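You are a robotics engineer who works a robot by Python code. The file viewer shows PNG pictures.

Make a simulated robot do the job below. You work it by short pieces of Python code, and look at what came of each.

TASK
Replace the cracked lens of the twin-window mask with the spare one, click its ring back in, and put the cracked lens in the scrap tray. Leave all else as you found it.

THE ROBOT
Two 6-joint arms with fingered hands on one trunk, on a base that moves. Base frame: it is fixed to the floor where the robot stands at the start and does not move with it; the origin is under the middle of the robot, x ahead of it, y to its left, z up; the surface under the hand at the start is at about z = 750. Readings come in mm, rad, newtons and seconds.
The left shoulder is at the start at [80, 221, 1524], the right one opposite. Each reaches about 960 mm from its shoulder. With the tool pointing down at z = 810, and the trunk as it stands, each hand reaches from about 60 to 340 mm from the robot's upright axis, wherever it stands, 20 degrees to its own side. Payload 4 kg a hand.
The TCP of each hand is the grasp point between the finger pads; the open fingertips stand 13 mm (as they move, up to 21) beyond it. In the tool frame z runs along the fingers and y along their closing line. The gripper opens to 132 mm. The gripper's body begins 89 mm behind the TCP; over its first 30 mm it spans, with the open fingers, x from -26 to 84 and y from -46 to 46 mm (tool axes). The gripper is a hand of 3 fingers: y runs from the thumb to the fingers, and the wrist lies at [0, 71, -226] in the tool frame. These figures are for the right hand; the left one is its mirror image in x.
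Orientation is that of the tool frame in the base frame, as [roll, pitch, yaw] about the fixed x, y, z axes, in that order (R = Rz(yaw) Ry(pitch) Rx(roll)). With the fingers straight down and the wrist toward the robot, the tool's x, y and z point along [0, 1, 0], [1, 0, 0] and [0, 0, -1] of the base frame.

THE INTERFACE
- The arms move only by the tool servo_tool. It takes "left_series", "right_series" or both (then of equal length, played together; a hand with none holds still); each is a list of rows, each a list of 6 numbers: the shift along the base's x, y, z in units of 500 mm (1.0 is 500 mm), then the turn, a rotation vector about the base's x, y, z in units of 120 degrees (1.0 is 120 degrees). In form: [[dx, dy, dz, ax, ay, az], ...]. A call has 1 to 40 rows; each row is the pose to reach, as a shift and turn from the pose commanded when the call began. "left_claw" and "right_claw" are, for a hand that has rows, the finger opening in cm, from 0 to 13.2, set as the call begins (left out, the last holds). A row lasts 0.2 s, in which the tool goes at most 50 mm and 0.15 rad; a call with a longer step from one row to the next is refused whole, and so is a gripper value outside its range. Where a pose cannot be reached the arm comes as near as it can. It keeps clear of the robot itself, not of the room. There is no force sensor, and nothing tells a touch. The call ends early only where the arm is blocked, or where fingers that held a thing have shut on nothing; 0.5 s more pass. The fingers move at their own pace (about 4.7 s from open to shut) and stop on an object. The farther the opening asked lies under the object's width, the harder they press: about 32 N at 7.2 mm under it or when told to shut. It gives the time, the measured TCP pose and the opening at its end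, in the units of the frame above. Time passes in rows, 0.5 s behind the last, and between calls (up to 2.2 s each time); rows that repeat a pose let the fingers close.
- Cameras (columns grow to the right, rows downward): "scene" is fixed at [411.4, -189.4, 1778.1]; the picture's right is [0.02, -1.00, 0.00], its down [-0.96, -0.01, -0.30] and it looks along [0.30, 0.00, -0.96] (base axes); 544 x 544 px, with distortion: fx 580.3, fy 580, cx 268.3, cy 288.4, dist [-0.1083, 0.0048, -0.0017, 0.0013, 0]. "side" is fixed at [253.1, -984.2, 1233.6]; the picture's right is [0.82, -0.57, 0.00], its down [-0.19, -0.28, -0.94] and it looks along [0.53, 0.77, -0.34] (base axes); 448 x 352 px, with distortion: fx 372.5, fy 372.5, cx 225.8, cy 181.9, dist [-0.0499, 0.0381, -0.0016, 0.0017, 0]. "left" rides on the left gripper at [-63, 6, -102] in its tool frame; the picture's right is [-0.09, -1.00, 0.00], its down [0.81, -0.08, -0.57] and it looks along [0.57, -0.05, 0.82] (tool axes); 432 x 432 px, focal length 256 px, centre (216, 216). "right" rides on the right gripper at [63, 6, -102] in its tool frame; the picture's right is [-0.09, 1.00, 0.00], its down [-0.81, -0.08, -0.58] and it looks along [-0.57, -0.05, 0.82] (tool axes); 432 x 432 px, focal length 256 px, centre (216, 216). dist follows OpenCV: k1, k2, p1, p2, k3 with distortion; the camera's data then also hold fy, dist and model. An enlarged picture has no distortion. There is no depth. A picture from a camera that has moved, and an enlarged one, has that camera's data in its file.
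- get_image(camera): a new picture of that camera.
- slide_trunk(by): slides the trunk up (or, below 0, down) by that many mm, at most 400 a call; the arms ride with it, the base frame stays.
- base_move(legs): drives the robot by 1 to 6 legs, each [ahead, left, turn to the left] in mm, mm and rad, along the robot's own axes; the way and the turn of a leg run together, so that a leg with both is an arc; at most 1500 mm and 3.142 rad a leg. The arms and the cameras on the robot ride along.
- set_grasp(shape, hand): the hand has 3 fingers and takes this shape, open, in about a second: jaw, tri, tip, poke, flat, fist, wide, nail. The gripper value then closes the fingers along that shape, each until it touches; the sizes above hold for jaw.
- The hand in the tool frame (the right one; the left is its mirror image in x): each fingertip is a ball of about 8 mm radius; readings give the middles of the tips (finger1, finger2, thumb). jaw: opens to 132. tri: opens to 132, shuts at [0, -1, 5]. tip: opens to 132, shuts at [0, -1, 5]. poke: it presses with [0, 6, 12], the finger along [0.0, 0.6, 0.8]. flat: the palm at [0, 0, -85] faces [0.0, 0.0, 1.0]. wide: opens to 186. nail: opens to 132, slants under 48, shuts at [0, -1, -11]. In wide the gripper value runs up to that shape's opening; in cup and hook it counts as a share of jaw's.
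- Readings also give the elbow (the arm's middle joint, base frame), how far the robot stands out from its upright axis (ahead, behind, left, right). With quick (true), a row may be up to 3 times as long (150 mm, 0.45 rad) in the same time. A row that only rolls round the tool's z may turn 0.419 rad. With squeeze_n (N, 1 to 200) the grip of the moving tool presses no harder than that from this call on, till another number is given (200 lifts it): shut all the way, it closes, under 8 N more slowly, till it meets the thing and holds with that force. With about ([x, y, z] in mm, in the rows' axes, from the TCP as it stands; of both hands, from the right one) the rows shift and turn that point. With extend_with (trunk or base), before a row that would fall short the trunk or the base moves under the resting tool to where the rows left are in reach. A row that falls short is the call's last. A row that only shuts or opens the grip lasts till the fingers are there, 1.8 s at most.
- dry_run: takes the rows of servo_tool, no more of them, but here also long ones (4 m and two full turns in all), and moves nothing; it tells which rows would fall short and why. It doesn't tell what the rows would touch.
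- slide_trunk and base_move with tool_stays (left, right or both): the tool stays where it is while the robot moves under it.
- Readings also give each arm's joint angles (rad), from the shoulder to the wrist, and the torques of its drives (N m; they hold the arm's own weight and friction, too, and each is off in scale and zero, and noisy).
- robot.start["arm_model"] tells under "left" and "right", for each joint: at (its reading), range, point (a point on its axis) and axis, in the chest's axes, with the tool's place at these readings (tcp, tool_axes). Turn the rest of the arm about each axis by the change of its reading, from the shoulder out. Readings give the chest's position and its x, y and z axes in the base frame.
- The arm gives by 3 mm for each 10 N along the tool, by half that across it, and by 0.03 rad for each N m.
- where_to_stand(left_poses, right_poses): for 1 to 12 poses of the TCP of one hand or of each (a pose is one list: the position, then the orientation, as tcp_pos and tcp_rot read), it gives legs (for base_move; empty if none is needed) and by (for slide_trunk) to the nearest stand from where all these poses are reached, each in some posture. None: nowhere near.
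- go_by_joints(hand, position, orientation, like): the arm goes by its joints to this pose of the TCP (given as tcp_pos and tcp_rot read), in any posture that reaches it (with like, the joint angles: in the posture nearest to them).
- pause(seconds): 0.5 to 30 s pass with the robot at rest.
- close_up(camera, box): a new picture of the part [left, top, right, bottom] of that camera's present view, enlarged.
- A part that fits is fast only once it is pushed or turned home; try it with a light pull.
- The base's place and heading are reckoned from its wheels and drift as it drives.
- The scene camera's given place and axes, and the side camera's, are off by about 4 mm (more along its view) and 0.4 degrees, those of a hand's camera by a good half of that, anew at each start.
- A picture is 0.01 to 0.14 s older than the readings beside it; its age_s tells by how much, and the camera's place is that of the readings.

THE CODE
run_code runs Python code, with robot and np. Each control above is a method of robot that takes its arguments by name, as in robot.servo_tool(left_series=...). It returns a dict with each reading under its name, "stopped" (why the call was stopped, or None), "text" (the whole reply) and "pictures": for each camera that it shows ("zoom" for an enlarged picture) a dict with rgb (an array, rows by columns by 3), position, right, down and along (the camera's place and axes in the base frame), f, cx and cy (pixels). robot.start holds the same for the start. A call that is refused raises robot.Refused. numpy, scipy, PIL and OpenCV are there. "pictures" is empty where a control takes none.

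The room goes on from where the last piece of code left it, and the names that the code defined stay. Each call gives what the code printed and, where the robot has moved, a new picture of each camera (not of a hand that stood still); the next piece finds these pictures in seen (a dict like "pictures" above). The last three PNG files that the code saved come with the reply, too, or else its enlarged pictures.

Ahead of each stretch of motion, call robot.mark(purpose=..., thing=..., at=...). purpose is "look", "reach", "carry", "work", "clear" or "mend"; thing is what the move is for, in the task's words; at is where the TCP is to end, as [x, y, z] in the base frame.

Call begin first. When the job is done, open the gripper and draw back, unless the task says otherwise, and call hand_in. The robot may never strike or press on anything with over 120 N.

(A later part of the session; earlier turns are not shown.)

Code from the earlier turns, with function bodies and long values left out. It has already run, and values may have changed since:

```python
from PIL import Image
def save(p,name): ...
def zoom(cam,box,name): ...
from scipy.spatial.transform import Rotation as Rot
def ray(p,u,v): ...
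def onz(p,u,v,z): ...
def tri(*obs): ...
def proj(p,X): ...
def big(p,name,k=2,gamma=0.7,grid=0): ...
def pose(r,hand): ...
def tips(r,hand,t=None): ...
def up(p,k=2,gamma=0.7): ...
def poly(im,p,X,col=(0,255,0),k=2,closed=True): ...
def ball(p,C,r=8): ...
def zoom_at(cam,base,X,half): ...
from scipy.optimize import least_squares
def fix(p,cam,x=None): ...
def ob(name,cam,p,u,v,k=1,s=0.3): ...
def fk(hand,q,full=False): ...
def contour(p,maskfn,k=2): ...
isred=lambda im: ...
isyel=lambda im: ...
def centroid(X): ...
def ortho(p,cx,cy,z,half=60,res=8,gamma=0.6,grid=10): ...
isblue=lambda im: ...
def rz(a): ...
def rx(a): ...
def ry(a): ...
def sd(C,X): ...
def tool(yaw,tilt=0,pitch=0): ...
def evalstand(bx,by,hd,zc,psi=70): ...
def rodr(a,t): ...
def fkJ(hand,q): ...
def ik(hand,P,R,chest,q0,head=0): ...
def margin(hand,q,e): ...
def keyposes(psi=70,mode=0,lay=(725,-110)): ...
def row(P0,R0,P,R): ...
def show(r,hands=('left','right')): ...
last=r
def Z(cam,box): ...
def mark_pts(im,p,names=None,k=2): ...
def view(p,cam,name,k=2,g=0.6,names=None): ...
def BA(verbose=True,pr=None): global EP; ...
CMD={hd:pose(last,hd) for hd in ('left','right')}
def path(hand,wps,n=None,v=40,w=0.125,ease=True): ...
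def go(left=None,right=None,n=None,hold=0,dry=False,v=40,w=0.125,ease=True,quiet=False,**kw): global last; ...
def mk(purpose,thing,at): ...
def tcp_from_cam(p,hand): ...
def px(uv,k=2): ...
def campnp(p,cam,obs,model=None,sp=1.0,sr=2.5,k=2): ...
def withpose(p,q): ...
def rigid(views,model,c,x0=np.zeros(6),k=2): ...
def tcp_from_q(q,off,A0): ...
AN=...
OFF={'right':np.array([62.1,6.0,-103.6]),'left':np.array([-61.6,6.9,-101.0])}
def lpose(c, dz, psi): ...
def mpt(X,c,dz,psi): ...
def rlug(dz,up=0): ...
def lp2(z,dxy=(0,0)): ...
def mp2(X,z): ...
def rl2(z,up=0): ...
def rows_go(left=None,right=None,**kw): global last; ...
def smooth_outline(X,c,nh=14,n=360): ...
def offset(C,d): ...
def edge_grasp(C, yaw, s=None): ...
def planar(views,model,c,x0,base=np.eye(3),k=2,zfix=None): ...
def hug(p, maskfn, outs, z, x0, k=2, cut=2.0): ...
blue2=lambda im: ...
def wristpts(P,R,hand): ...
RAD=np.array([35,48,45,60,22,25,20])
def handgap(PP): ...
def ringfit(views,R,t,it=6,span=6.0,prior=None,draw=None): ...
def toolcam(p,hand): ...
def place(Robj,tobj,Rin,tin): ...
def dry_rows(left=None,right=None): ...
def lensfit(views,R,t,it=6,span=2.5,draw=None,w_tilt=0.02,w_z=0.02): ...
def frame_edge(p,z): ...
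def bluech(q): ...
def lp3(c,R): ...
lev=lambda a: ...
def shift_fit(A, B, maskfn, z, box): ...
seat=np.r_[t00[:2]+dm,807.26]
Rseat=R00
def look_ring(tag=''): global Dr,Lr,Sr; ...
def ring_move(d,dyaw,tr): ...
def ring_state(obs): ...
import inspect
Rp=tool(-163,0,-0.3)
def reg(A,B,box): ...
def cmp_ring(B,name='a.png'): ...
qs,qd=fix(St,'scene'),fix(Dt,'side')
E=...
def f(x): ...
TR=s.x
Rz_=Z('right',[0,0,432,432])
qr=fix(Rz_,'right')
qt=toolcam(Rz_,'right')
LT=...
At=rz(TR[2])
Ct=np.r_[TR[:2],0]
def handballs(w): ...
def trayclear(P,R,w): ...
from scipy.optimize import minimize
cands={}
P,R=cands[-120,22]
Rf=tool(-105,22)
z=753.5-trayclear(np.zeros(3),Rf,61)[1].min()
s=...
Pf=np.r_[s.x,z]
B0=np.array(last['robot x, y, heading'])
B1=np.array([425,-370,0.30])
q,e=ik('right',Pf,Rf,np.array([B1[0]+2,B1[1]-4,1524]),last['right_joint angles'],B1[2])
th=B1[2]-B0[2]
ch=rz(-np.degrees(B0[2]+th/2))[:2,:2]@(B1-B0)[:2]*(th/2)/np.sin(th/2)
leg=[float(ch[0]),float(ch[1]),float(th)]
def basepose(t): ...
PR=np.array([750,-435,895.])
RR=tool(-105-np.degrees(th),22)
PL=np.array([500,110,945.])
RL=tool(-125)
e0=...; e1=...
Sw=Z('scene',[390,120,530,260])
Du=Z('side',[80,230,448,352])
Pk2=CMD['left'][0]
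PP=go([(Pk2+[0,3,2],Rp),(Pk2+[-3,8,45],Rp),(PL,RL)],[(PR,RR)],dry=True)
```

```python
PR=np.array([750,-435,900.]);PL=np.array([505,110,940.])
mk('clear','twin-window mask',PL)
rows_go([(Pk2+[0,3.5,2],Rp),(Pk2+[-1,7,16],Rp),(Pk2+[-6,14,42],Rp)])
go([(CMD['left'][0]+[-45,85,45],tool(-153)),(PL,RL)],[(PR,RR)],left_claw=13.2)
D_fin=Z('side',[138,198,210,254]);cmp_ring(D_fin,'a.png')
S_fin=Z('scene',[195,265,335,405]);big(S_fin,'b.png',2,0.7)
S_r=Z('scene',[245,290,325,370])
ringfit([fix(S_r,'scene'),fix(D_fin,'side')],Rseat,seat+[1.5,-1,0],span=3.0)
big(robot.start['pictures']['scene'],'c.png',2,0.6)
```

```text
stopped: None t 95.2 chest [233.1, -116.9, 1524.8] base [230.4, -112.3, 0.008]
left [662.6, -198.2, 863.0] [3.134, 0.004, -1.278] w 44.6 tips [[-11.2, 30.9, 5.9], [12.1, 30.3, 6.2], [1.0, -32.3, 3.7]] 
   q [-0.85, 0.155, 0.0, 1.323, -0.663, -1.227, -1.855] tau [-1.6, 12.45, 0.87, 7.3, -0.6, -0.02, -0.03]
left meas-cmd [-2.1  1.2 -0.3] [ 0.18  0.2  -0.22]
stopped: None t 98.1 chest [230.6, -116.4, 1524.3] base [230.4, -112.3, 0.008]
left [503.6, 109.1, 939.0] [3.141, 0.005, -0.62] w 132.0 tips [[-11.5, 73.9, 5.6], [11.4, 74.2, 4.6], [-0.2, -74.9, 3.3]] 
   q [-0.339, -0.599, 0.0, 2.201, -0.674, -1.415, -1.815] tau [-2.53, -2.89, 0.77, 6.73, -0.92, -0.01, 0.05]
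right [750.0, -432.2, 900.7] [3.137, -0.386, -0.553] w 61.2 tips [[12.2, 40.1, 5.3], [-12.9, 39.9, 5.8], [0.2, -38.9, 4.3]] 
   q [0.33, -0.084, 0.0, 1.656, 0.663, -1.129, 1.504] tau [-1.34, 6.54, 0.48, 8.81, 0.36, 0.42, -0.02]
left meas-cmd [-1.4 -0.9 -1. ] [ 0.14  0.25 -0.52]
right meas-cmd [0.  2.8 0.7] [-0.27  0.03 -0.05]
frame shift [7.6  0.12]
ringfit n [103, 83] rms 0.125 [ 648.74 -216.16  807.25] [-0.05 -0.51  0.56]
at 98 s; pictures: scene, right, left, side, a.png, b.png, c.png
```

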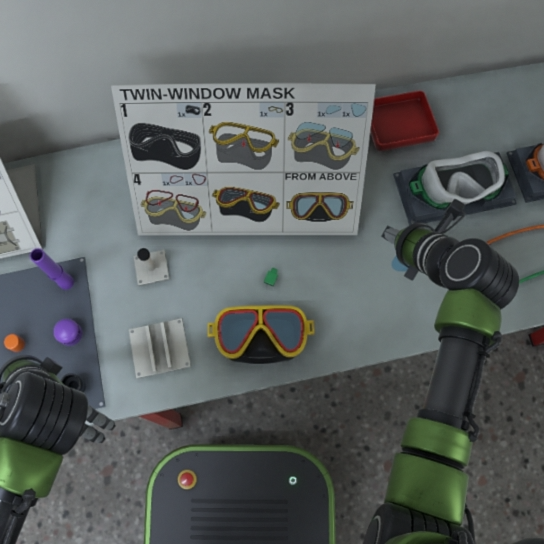

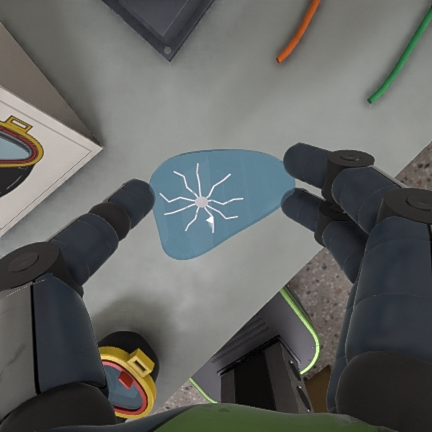

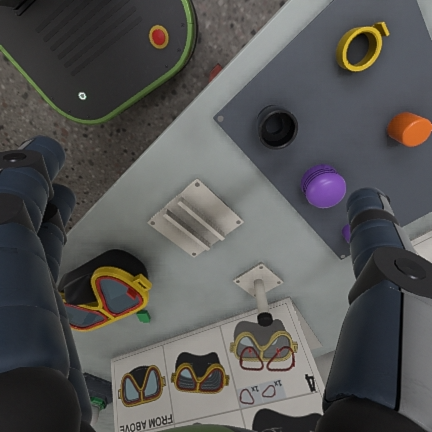

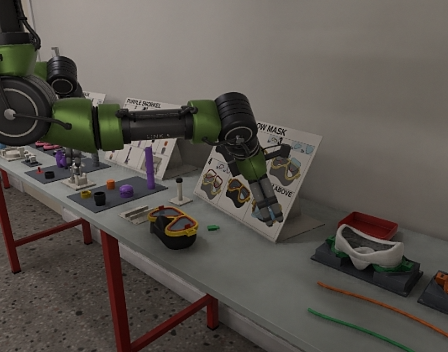

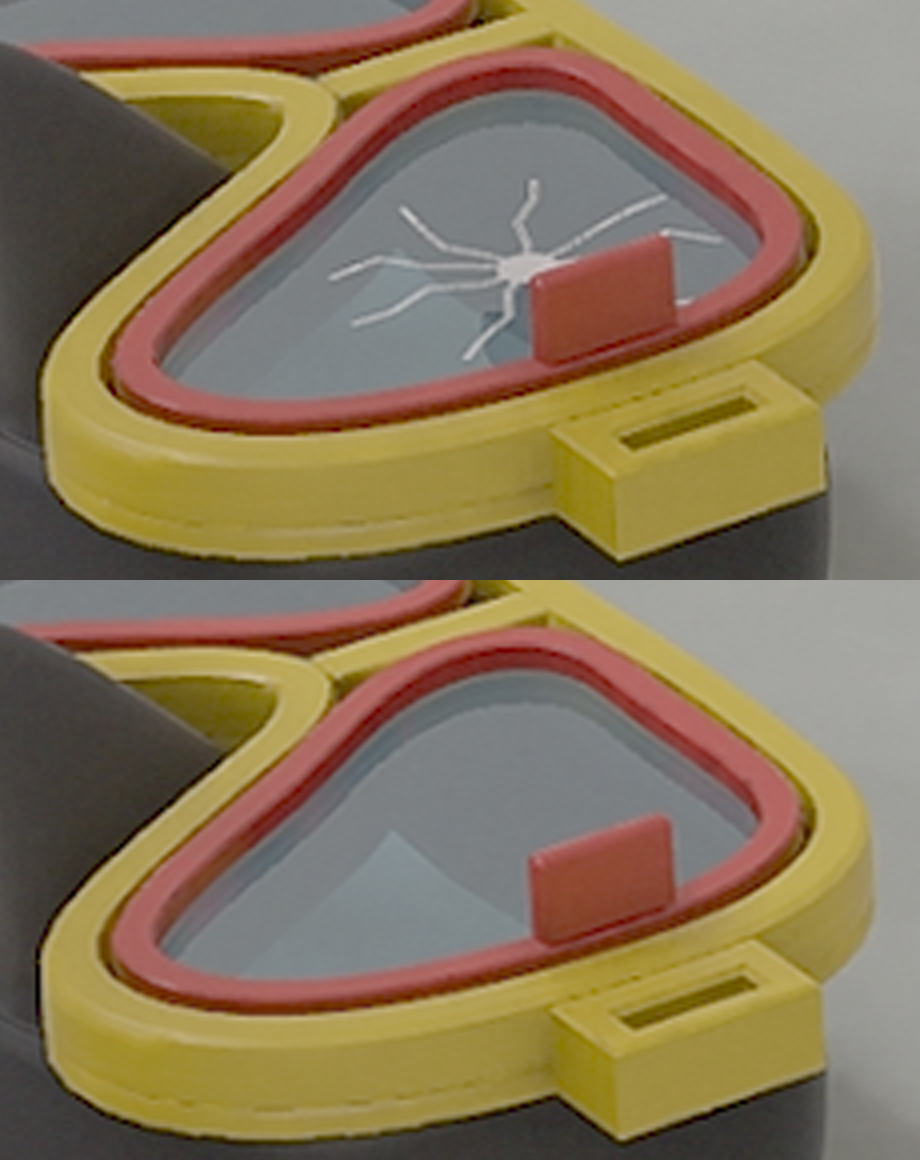

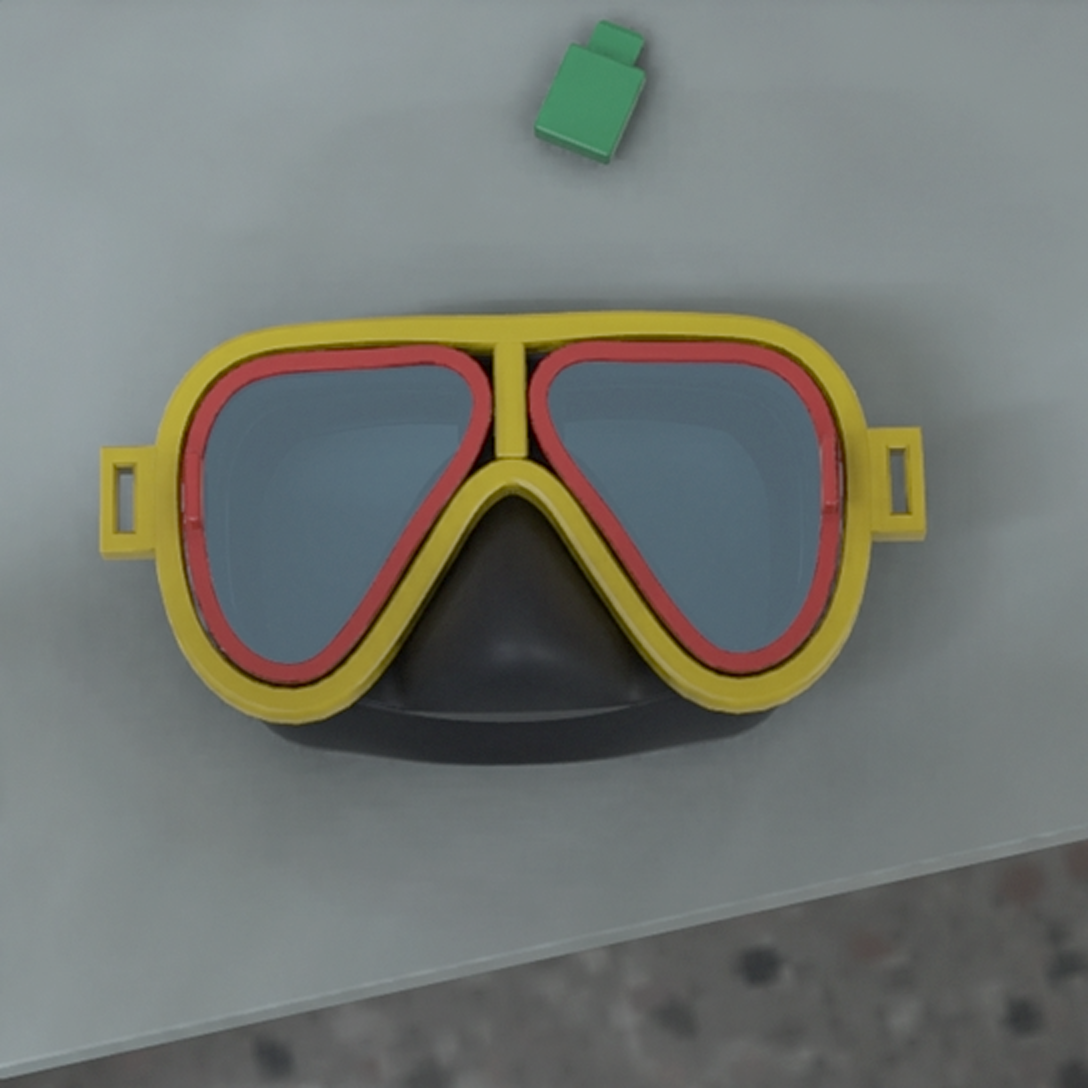

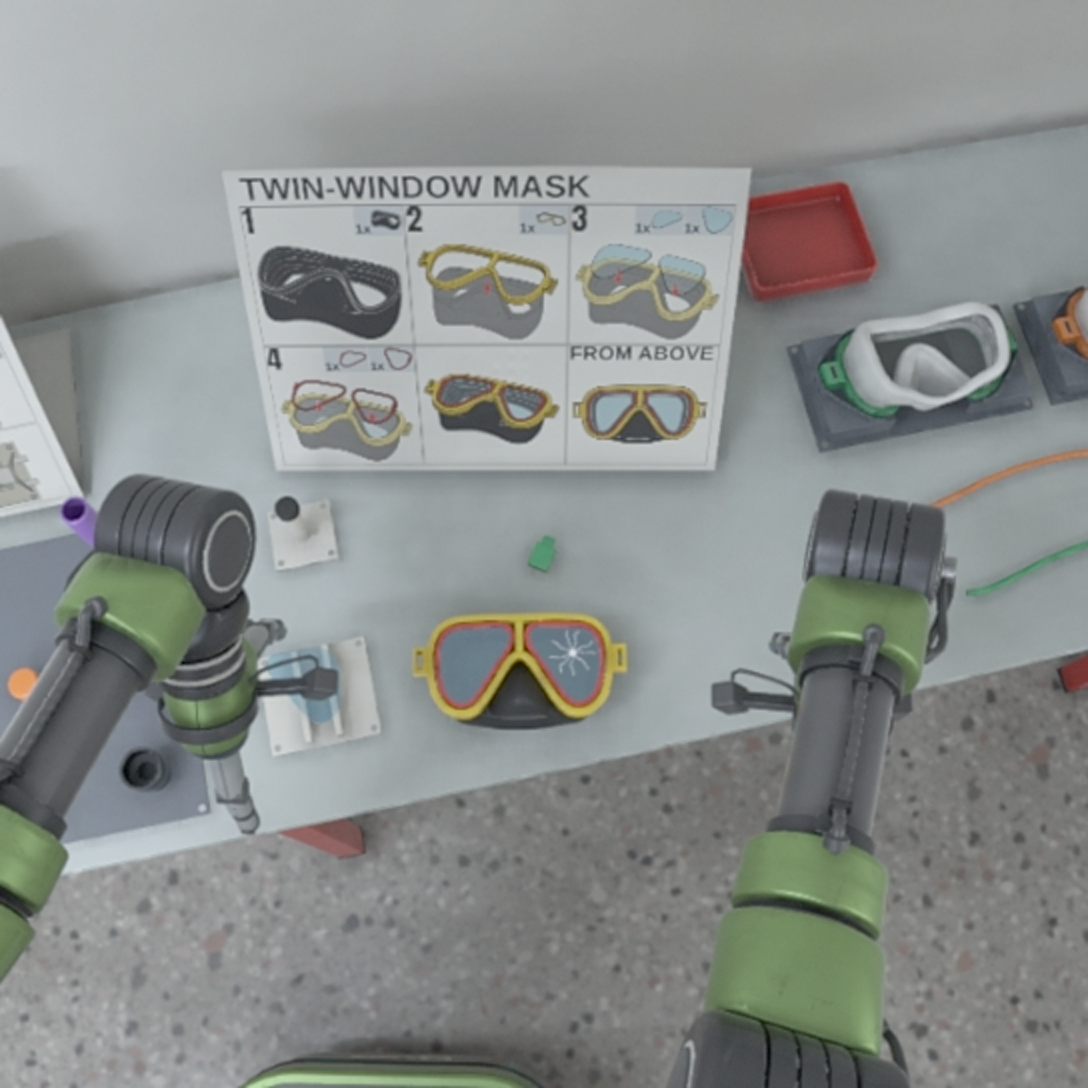

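```python
Rq=Z('right',[180,270,350,432]);big(Rq,'a.png',2,0.45);qr=fix(Rq,'right')
im=up(Rq,2,0.45)
for t in (0,0.33,0.66,1):
    b,h=basepose(t);C=np.array([[238,230],[238,-230],[-290,-230],[-290,230],[238,230]])@rz(np.degrees(h))[:2,:2].T+b
    C=np.vstack([np.linspace(C[i],C[i+1],20) for i in range(4)]);poly(im,qr,np.c_[C,np.zeros(len(C))])
Image.fromarray(im).save('a.png')
q0=fix(seen['right'],'right')
for p in [(307,380),(328,365),(310,405),(330,400)]: print(p,onz(q0,*p,0),onz(q0,*p,300))
Lq_=Z('left',[120,0,260,140]);big(Lq_,'b.png',2,0.5)
big(robot.start['pictures']['left'],'c.png',2,0.5)
```

```text
(307, 380) [-301.46 -150.79   -0.  ] [  12.04 -238.37  300.  ]
(328, 365) [-285.31 -274.82   -0.  ] [  23.44 -325.92  300.  ]
(310, 405) [-433.97  -84.41    0.  ] [ -81.5  -191.51  300.  ]
(330, 400) [-462.67 -178.68    0.  ] [-101.77 -258.06  300.  ]
at 98 s; pictures: a.png, b.png, c.png
```

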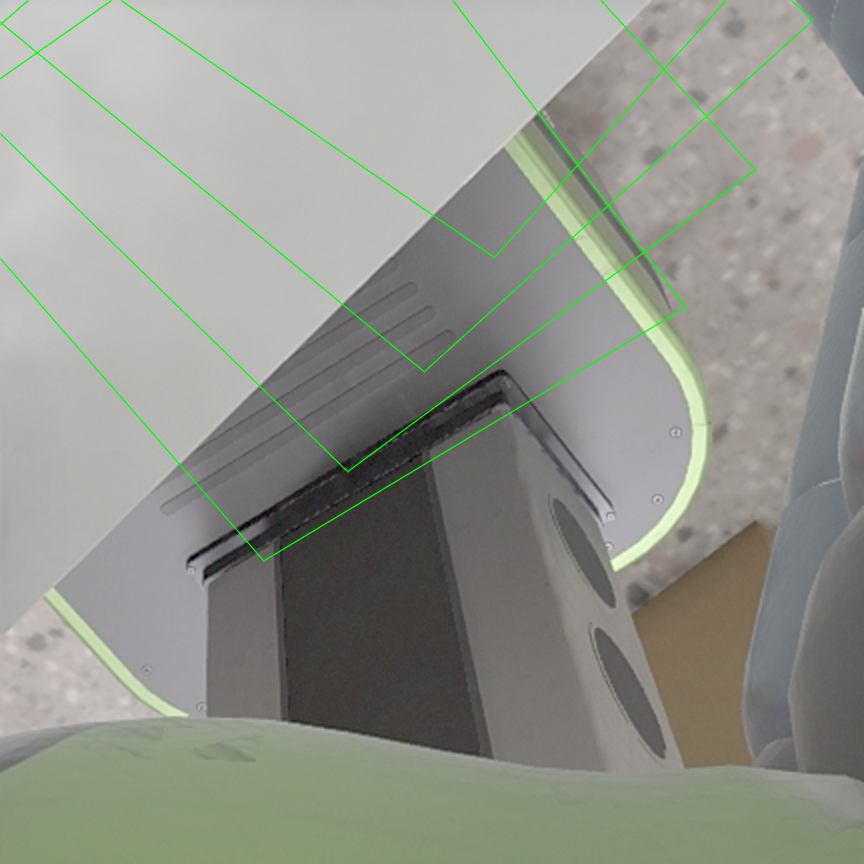

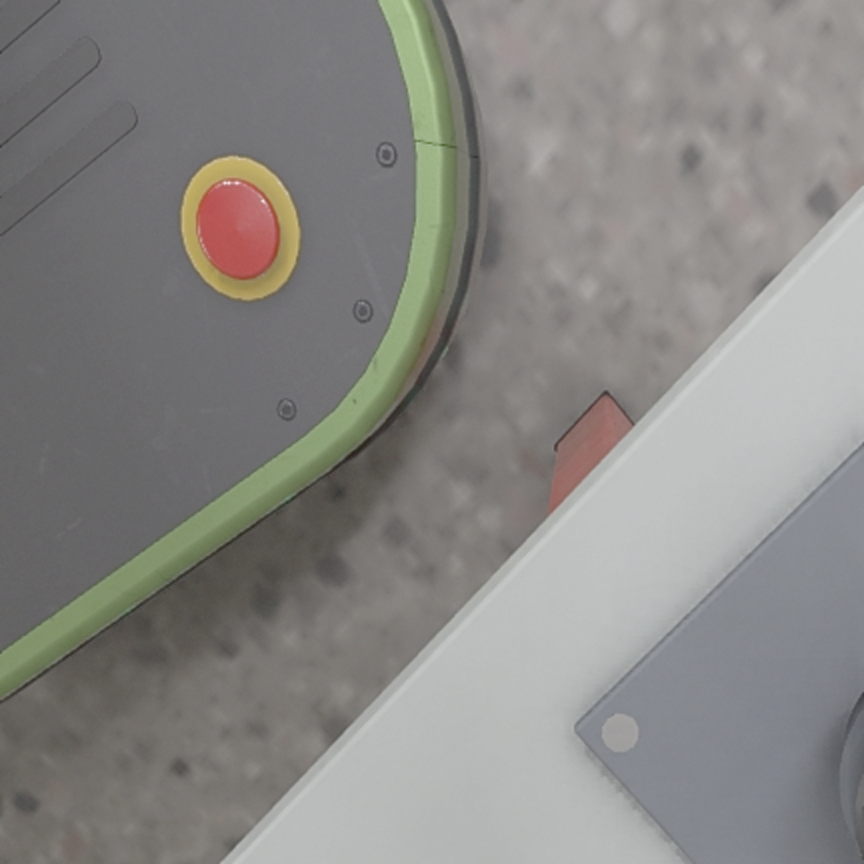

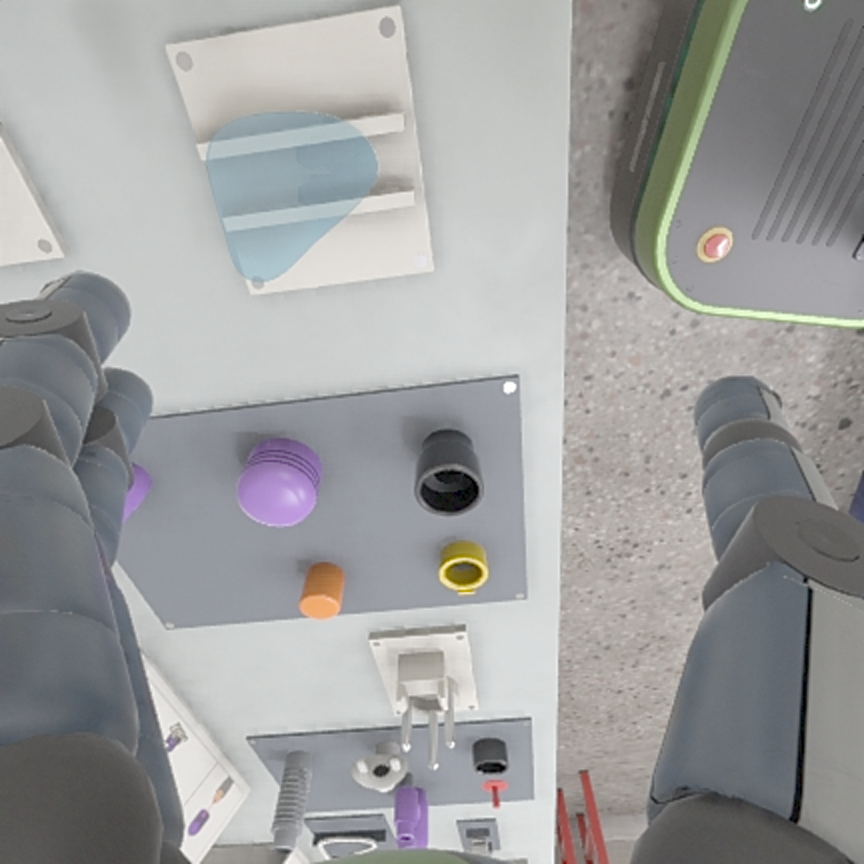

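```python
mk('carry','cracked lens',Pf)
r_before=last;B0=np.array(last['robot x, y, heading'])
last=robot.base_move(legs=[leg]);show(last,['left','right'])
B2=np.array(last['robot x, y, heading']);D=rz(np.degrees(B2[2]-B0[2]))
for hd in CMD: CMD[hd]=(np.r_[B2[:2],0]+D@(CMD[hd][0]-np.r_[B0[:2],0]),D@CMD[hd][1])
print(CMD)
print(robot.dry_run(right_series=[[0,0,0,0,0,0]])['text'])
print(CMD['right'][0]+np.array(last['right_fingertips'])@CMD['right'][1].T)
Rq=Z('right',[0,0,432,432]);big(Rq,'a.png',2,0.6)
Dq=Z('side',[300,150,430,252]);big(Dq,'b.png',2,0.5)
Sq=Z('scene',[360,50,520,210]);big(Sq,'c.png',2,0.6)
```

```text
stopped: None t 100.8 chest [423.1, -378.0, 1523.7] base [419.0, -372.0, 0.294]
left [619.0, -83.8, 939.6] [3.141, 0.008, -0.332] w 132.0 tips [[-11.5, 73.9, 5.6], [11.4, 74.2, 4.6], [-0.2, -74.9, 3.3]] 
   q [-0.342, -0.599, 0.0, 2.199, -0.675, -1.417, -1.813] tau [-1.77, -3.27, 0.77, 7.7, -0.84, 0.0, -0.09]
right [1010.9, -534.3, 898.7] [3.136, -0.384, -0.263] w 61.2 tips [[12.2, 40.1, 5.3], [-12.9, 39.9, 5.8], [0.2, -38.9, 4.3]] 
   q [0.33, -0.082, 0.0, 1.653, 0.663, -1.129, 1.503] tau [-0.96, 7.14, 0.59, 8.57, 0.44, 0.29, 0.1]
{'left': (array([619.73, -81.26, 940.  ]), array([[ 0.95, -0.32,  0.  ],
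       [-0.32, -0.95,  0.  ],
       [ 0.  ,  0.  , -1.  ]])), 'right': (array([1008.53, -535.  ,  900.  ]), array([[ 0.89, -0.26,  0.36],
       [-0.25, -0.96, -0.1 ],
       [ 0.37,  0.  , -0.93]]))}
every row is in reach
right fingertips at the last pose, as now bent (base frame): [[1012.0, -575.0, 900.0], [991.0, -570.0, 890.0], [1022.0, -496.0, 896.0]]
[[1010.75 -577.19  899.66]
 [ 988.54 -570.89  889.79]
 [1020.56 -497.97  896.09]]
at 101 s; pictures: scene, right, left, side, a.png, b.png, c.png
```

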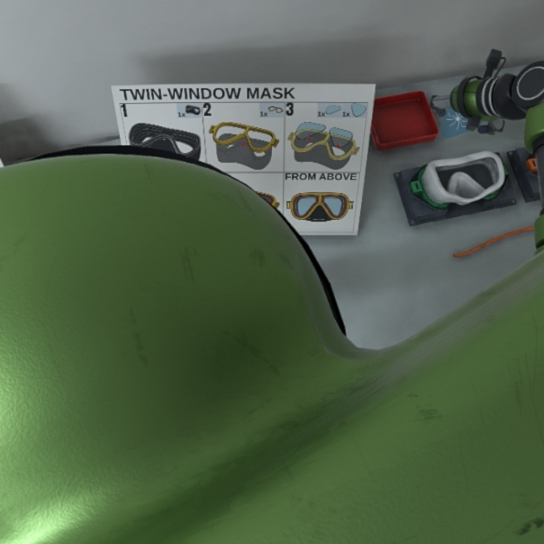

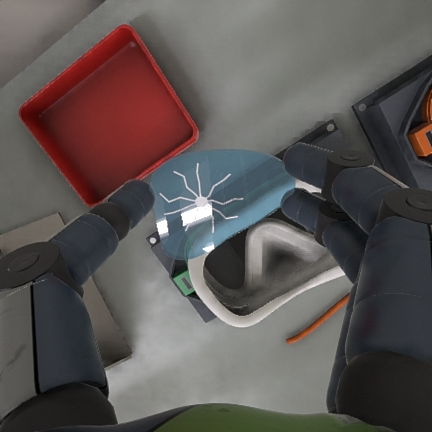

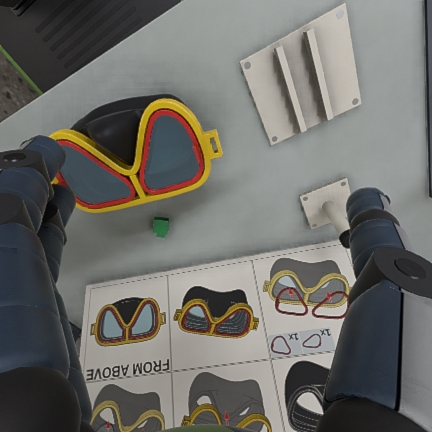

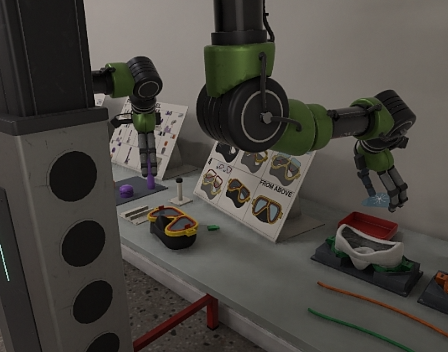

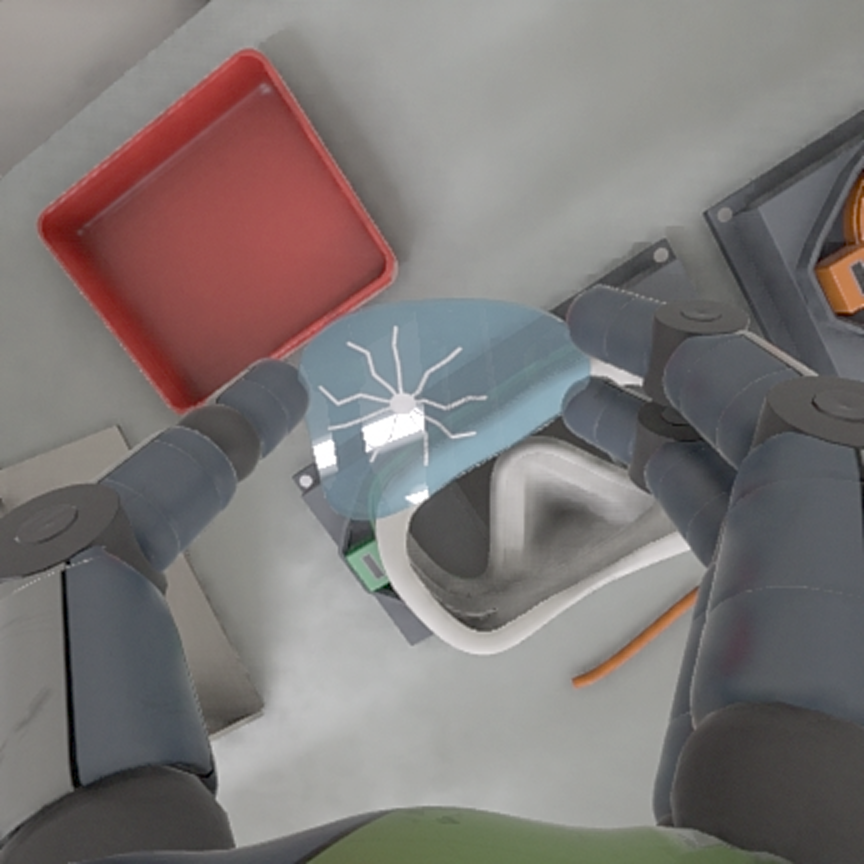

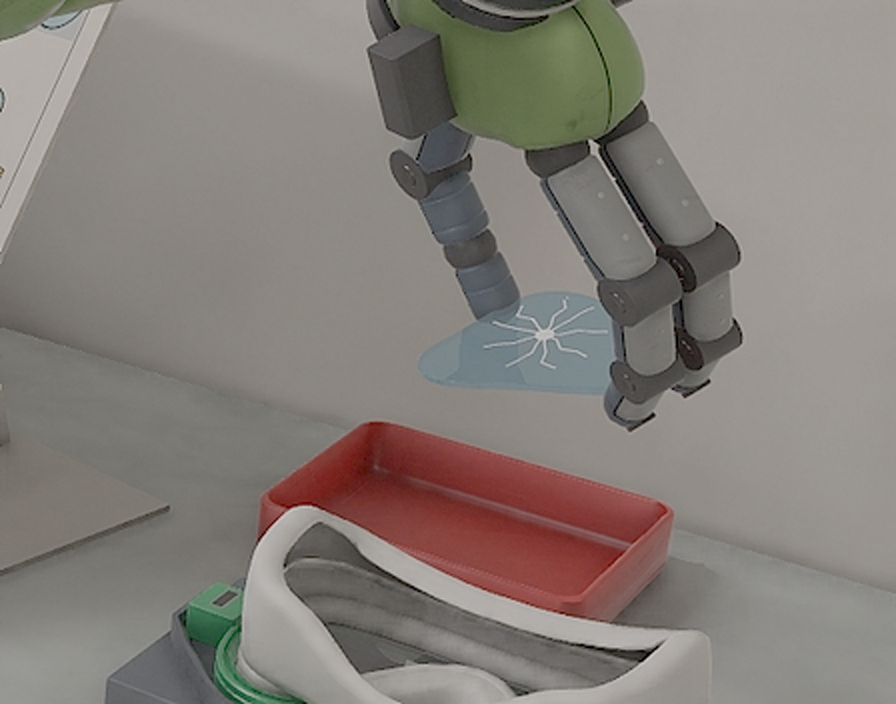

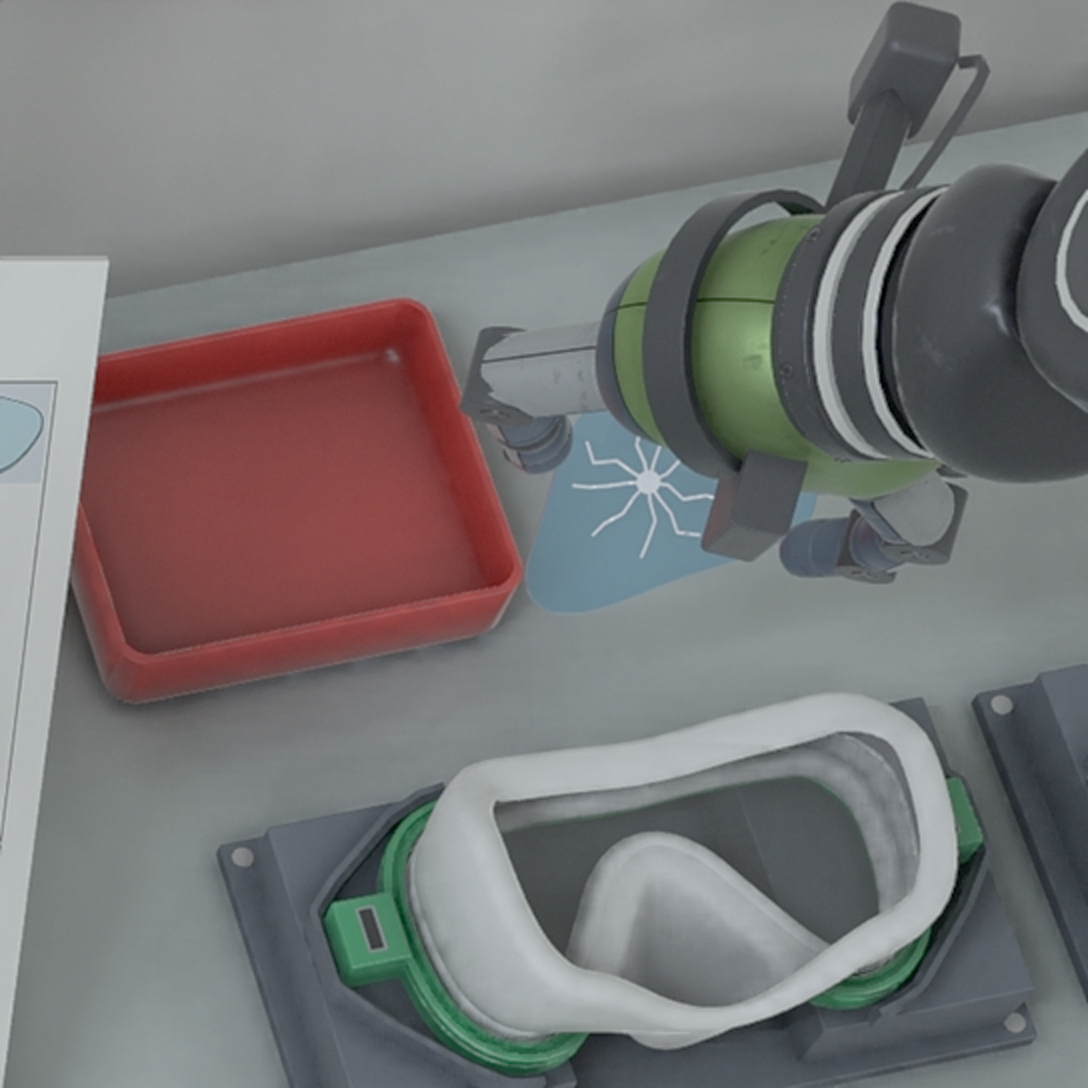

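```python
qs2,qd2,qr=fix(Sq,'scene'),fix(Dq,'side'),fix(Rq,'right')
X,e=tri((qs2,*px((648,482))),(qd2,*px((545,335))));ct=onz(toolcam(Rq,'right'),*px((403,403)),3.2)
Ptrue=X-CMD['right'][1]@ct;print('true tcp',Ptrue,e,'cmd',CMD['right'][0],'crack in tool',ct)
print('tcp of cam',tcp_from_q(qr,OFF['right'],AN['right'])[0])
E2=[(0,1,[(60,200),(232,58)]),(1,-1,[(268,65),(392,255)]),(0,-1,[(385,287),(280,355)]),(1,1,[(45,240),(168,403)])]
for ax,sg,pp in E2: print(ax,sg,[round(((onz(qr,*px(p),TR[5])-Ct)@At)[ax],1) for p in pp])
print('screw',onz(qr,*px((306,481)),754.5),onz(qs2,*px((242,857)),754.5),onz(qr,*px((660,255)),754.5),onz(qs2,*px((1001,705)),754.5))
# floor: far inner corners seen from side and scene
print('floor corner',tri((qs2,*px((390,362))),(qd2,*px((632,552)))))
```

```text
true tcp [1014.73 -531.68  899.52] [0.4, 0.4] cmd [1008.53 -535.    900.  ] crack in tool [-3.38 -7.34  3.2 ]
tcp of cam [1011.21 -533.85  899.2 ]
0 1 [np.float64(50.1), np.float64(50.0)]
1 -1 [np.float64(-65.1), np.float64(-65.6)]
0 -1 [np.float64(-61.0), np.float64(-59.0)]
1 1 [np.float64(62.3), np.float64(63.6)]
screw [ 970.33 -440.72  754.5 ] [ 974.93 -439.98  754.5 ] [1018.16 -649.05  754.5 ] [1030.21 -679.9   754.5 ]
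floor corner (array([1149.06, -495.66,  759.38]), [0.94, 0.94])
at 101 s; pictures: none, as the robot has not moved
```

```python
CMD['right']=(np.array([1015.0,-531.7,899.5]),CMD['right'][1]);Rf=CMD['right'][1]
WP=[(Pf+[-25,-22,100],Rf),(Pf+[0,0,50],Rf),(Pf+[0,0,4],Rf)]
PP=go(right=WP,n=11,dry=True)
for p,r in zip(*PP['right']):
    wp=wristpts(p,r,'right');u=np.clip((wp-e0)@(e1-e0)/((e1-e0)@(e1-e0)),0,1)
    print(p,trayclear(p,r,61)[0].min().round(1),round((np.linalg.norm(wp-e0-u[:,None]*(e1-e0),axis=1)-RAD).min()))
```

```text
right 11 margins [0.89 0.92 0.96 0.98 0.9  0.8  0.66 0.53 0.4  0.29 0.24] q [ 0.13  0.37  0.    0.69  0.91 -0.63  1.22]
every row is in reach
right fingertips at the last pose, as now bent (base frame): [[1101.0, -489.0, 780.0], [1080.0, -484.0, 770.0], [1111.0, -410.0, 776.0]]
[1019.32 -527.24  899.4 ] 99.5 115
[1031.76 -514.44  897.95] 98.0 104
[1048.39 -497.55  893.25] 93.3 89
[1063.33 -482.72  886.13] 86.2 79
[1076.33 -470.28  877.47] 77.7 74
[1088.62 -459.19  864.77] 67.3 74
[1099.83 -449.4   844.43] 48.0 74
[1103.96 -445.86  822.75] 26.6 74
[1103.96 -445.86  800.94] 10.3 79
[1103.96 -445.86  784.91] 9.5 82
[1103.96 -445.86  779.42] 9.5 82
at 101 s; pictures: scene, side
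```

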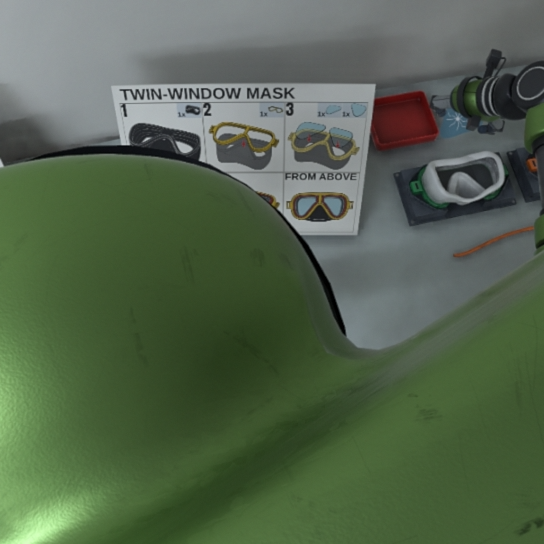

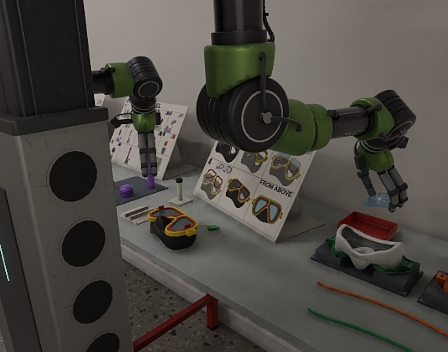

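```python
mk('carry','cracked lens',Pf+[-4,-2,4])
go(right=WP,n=11)
Rq=Z('right',[40,40,400,400]);big(Rq,'a.png',2,0.55)
Dq=Z('side',[330,185,405,244]);big(Dq,'b.png',2,0.5)
Sq=Z('scene',[360,65,460,165]);big(Sq,'c.png',2,0.6)
```

```text
stopped: None t 103.5 chest [421.1, -377.4, 1524.2] base [418.9, -371.9, 0.294]
right [1099.7, -447.3, 780.1] [3.137, -0.387, -0.266] w 61.2 tips [[12.2, 40.1, 5.3], [-12.9, 39.9, 5.8], [0.2, -38.9, 4.3]] 
   q [0.129, 0.33, 0.0, 0.761, 0.871, -0.644, 1.26] tau [-1.29, 13.85, 0.51, 7.18, 0.39, 0.39, 0.0]
right meas-cmd [-4.26 -1.44  0.68] [-0.28 -0.1   0.  ]
at 104 s; pictures: scene, right, side, a.png, b.png, c.png
```

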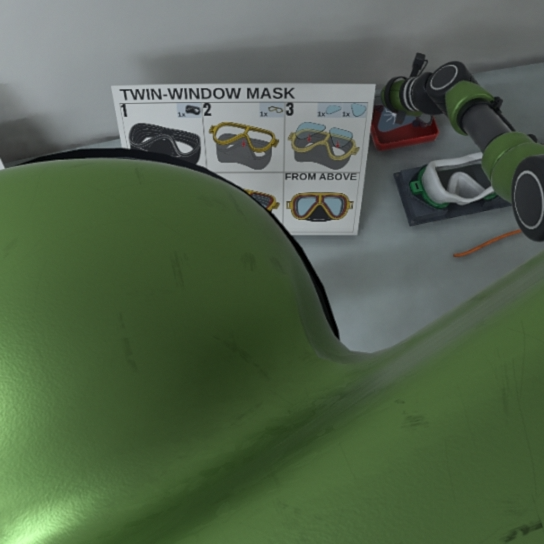

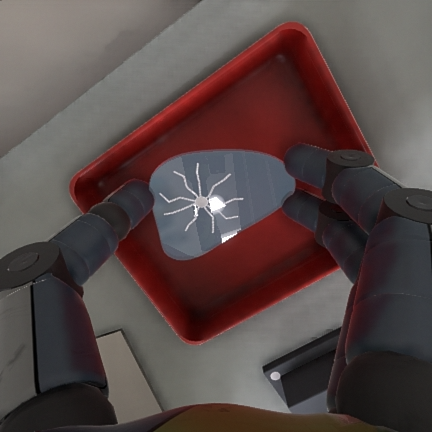

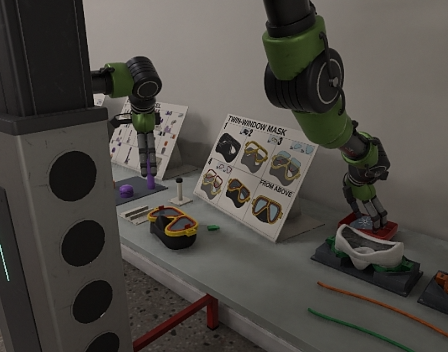

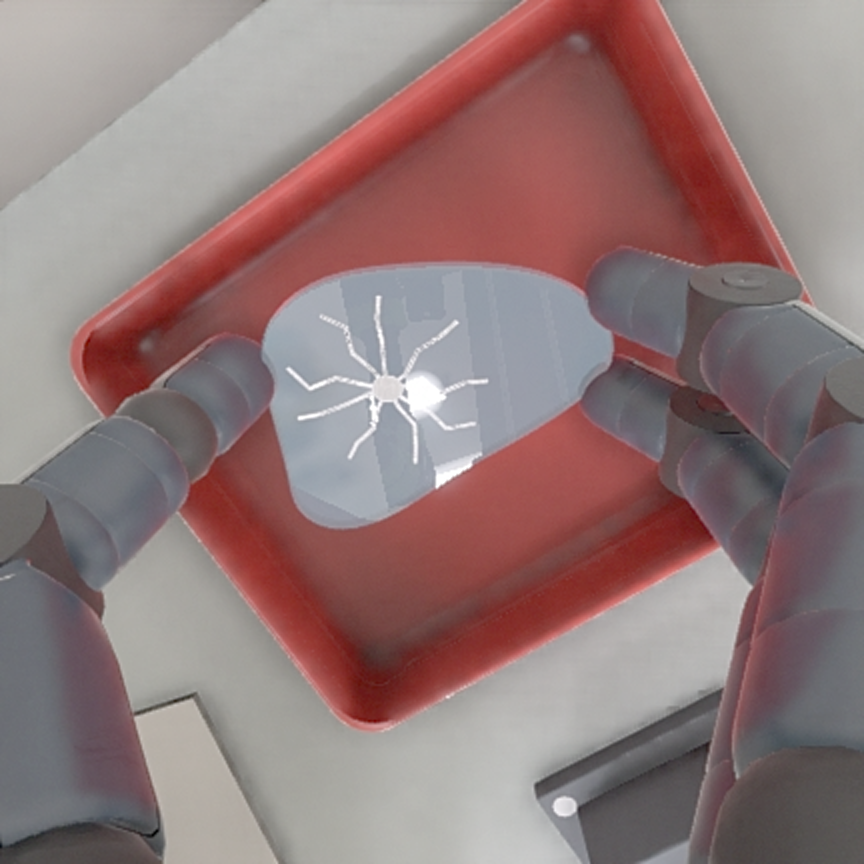

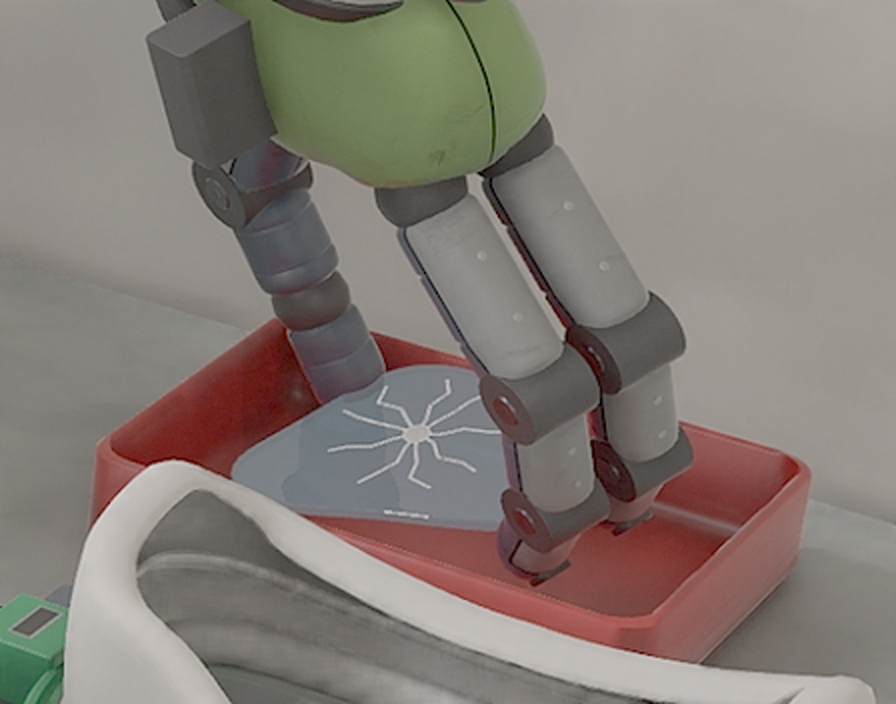

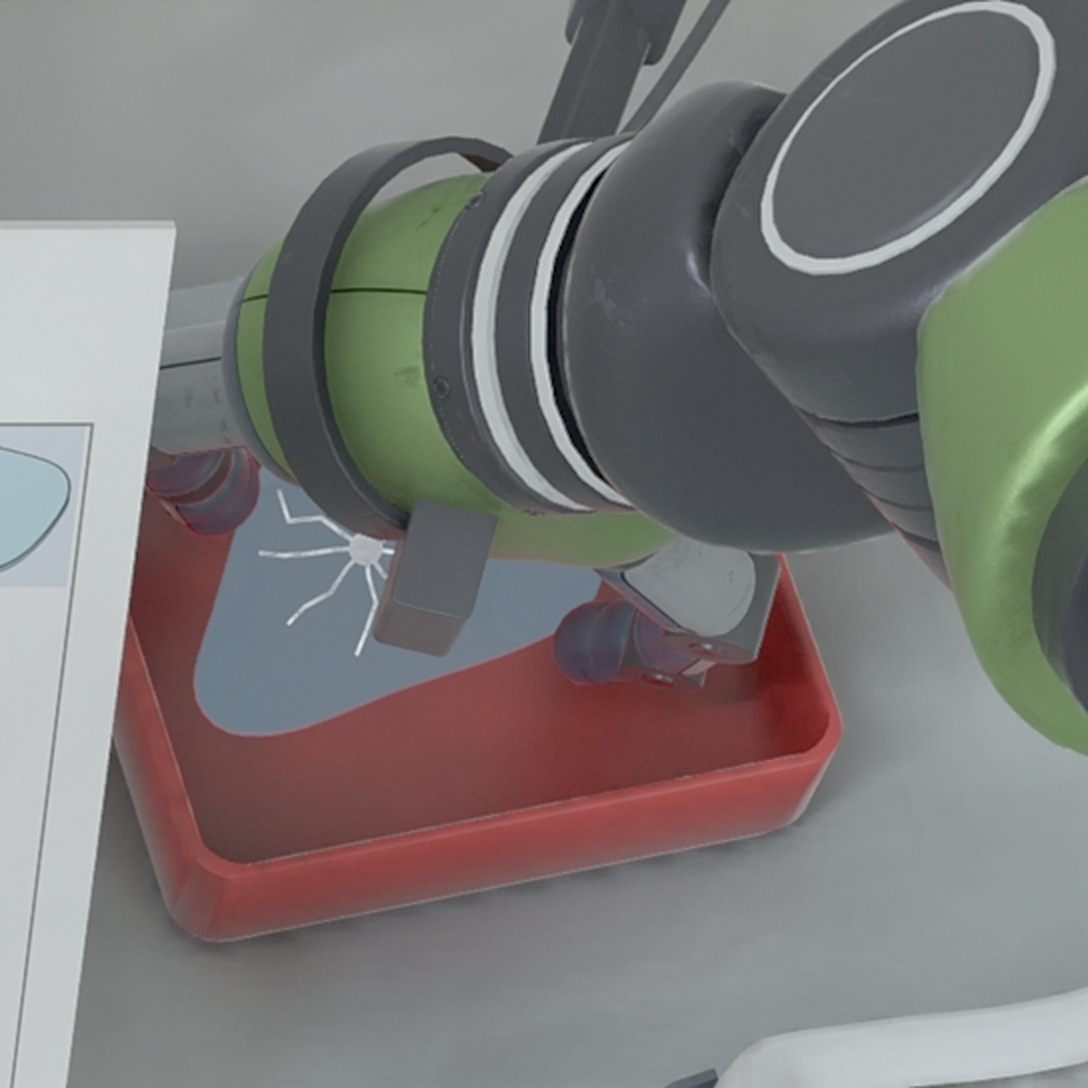

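```python
qs2,qd2,qr=fix(Sq,'scene'),fix(Dq,'side'),fix(Rq,'right')
X,e=tri((qs2,*px((365,550))),(qd2,*px((416,434))))
Ptrue=X-Rf@ct;print('true tcp',Ptrue,e,CMD['right'][0])
c,zs=trayclear(Ptrue,Rf,61);print(c,'nails',zs[8:10],'lens',zs[10:].min())
print(trayclear(Ptrue-[0,0,5],Rf,71)[0])
qr2=dict(qr);qr2['position']=qr['position']+Ptrue-tcp_from_q(qr,OFF['right'],AN['right'])[0]
print('rim corner',tri((qs2,*px((208,872))),(qr2,*px((364,731)))))
Ds=Z('side',[295,205,345,244]);big(Ds,'a.png',2,0.5)
print('stand plate corner',tri((qd,*px((221,216))),(qr2,*px((194,694)))))
```

```text
true tcp [1102.22 -445.52  780.05] [0.43, 0.43] [1103.96 -445.86  779.42]
[12.24 10.04  8.82 14.33] nails [772.01 759.28] lens 758.1376380477419
[9.84 6.57 7.44 7.68]
rim corner (array([1029.34, -403.9 ,  777.38]), [0.49, 0.49])
stand plate corner (array([1037.18, -353.52,  752.36]), [0.15, 0.15])
at 104 s; pictures: a.png
```

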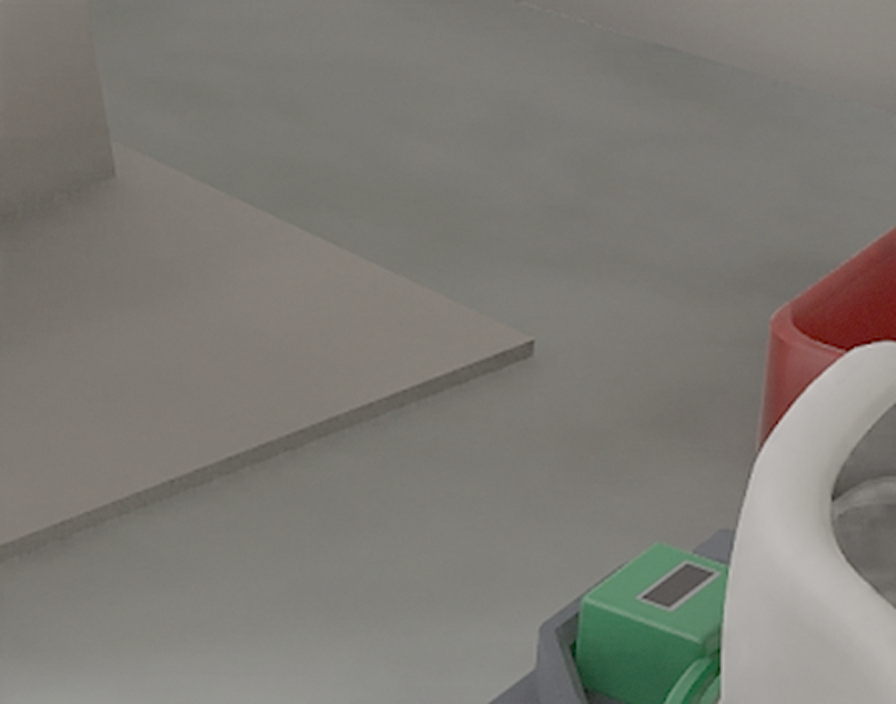

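```python
Pd=CMD['right'][0]+[0.5,0,-4.6]
mk('carry','cracked lens',Pd+[-4,-2,0])
rows_go(right=[(Pd+[0,0,1.8],Rf),(Pd,Rf)])
mk('clear','cracked lens',Pd+[-4,-2,0])
rows_go(right=[(Pd,Rf)],right_claw=7.3)
Rq=Z('right',[40,40,400,400]);big(Rq,'a.png',2,0.55)
Dq=Z('side',[330,185,405,244]);big(Dq,'b.png',2,0.5)
Sq=Z('scene',[360,65,460,165]);big(Sq,'c.png',2,0.6)
```

```text
stopped: None t 104.5 chest [421.1, -377.3, 1524.2] base [418.9, -371.9, 0.294]
right [1099.1, -446.9, 775.3] [3.137, -0.387, -0.264] w 61.2 tips [[12.2, 40.1, 5.3], [-12.9, 39.9, 5.8], [0.2, -38.9, 4.3]] 
   q [0.129, 0.349, 0.0, 0.714, 0.902, -0.628, 1.222] tau [-0.62, 14.1, 0.69, 6.91, 0.32, 0.33, -0.03]
right meas-cmd [-5.36 -1.04  0.48] [-0.28 -0.1   0.12]
stopped: None t 105.6 chest [421.2, -377.3, 1524.2] base [418.9, -371.9, 0.294]
right [1099.0, -447.1, 775.0] [3.137, -0.387, -0.264] w 72.9 tips [[12.4, 45.1, 4.7], [-12.1, 44.6, 5.4], [-0.5, -45.1, 4.0]] 
   q [0.131, 0.349, 0.0, 0.712, 0.902, -0.628, 1.22] tau [-1.09, 13.57, 0.91, 6.88, 0.33, 0.24, 0.0]
right meas-cmd [-5.46 -1.24  0.18] [-0.28 -0.1   0.12]
at 106 s; pictures: scene, right, side, a.png, b.png, c.png
```

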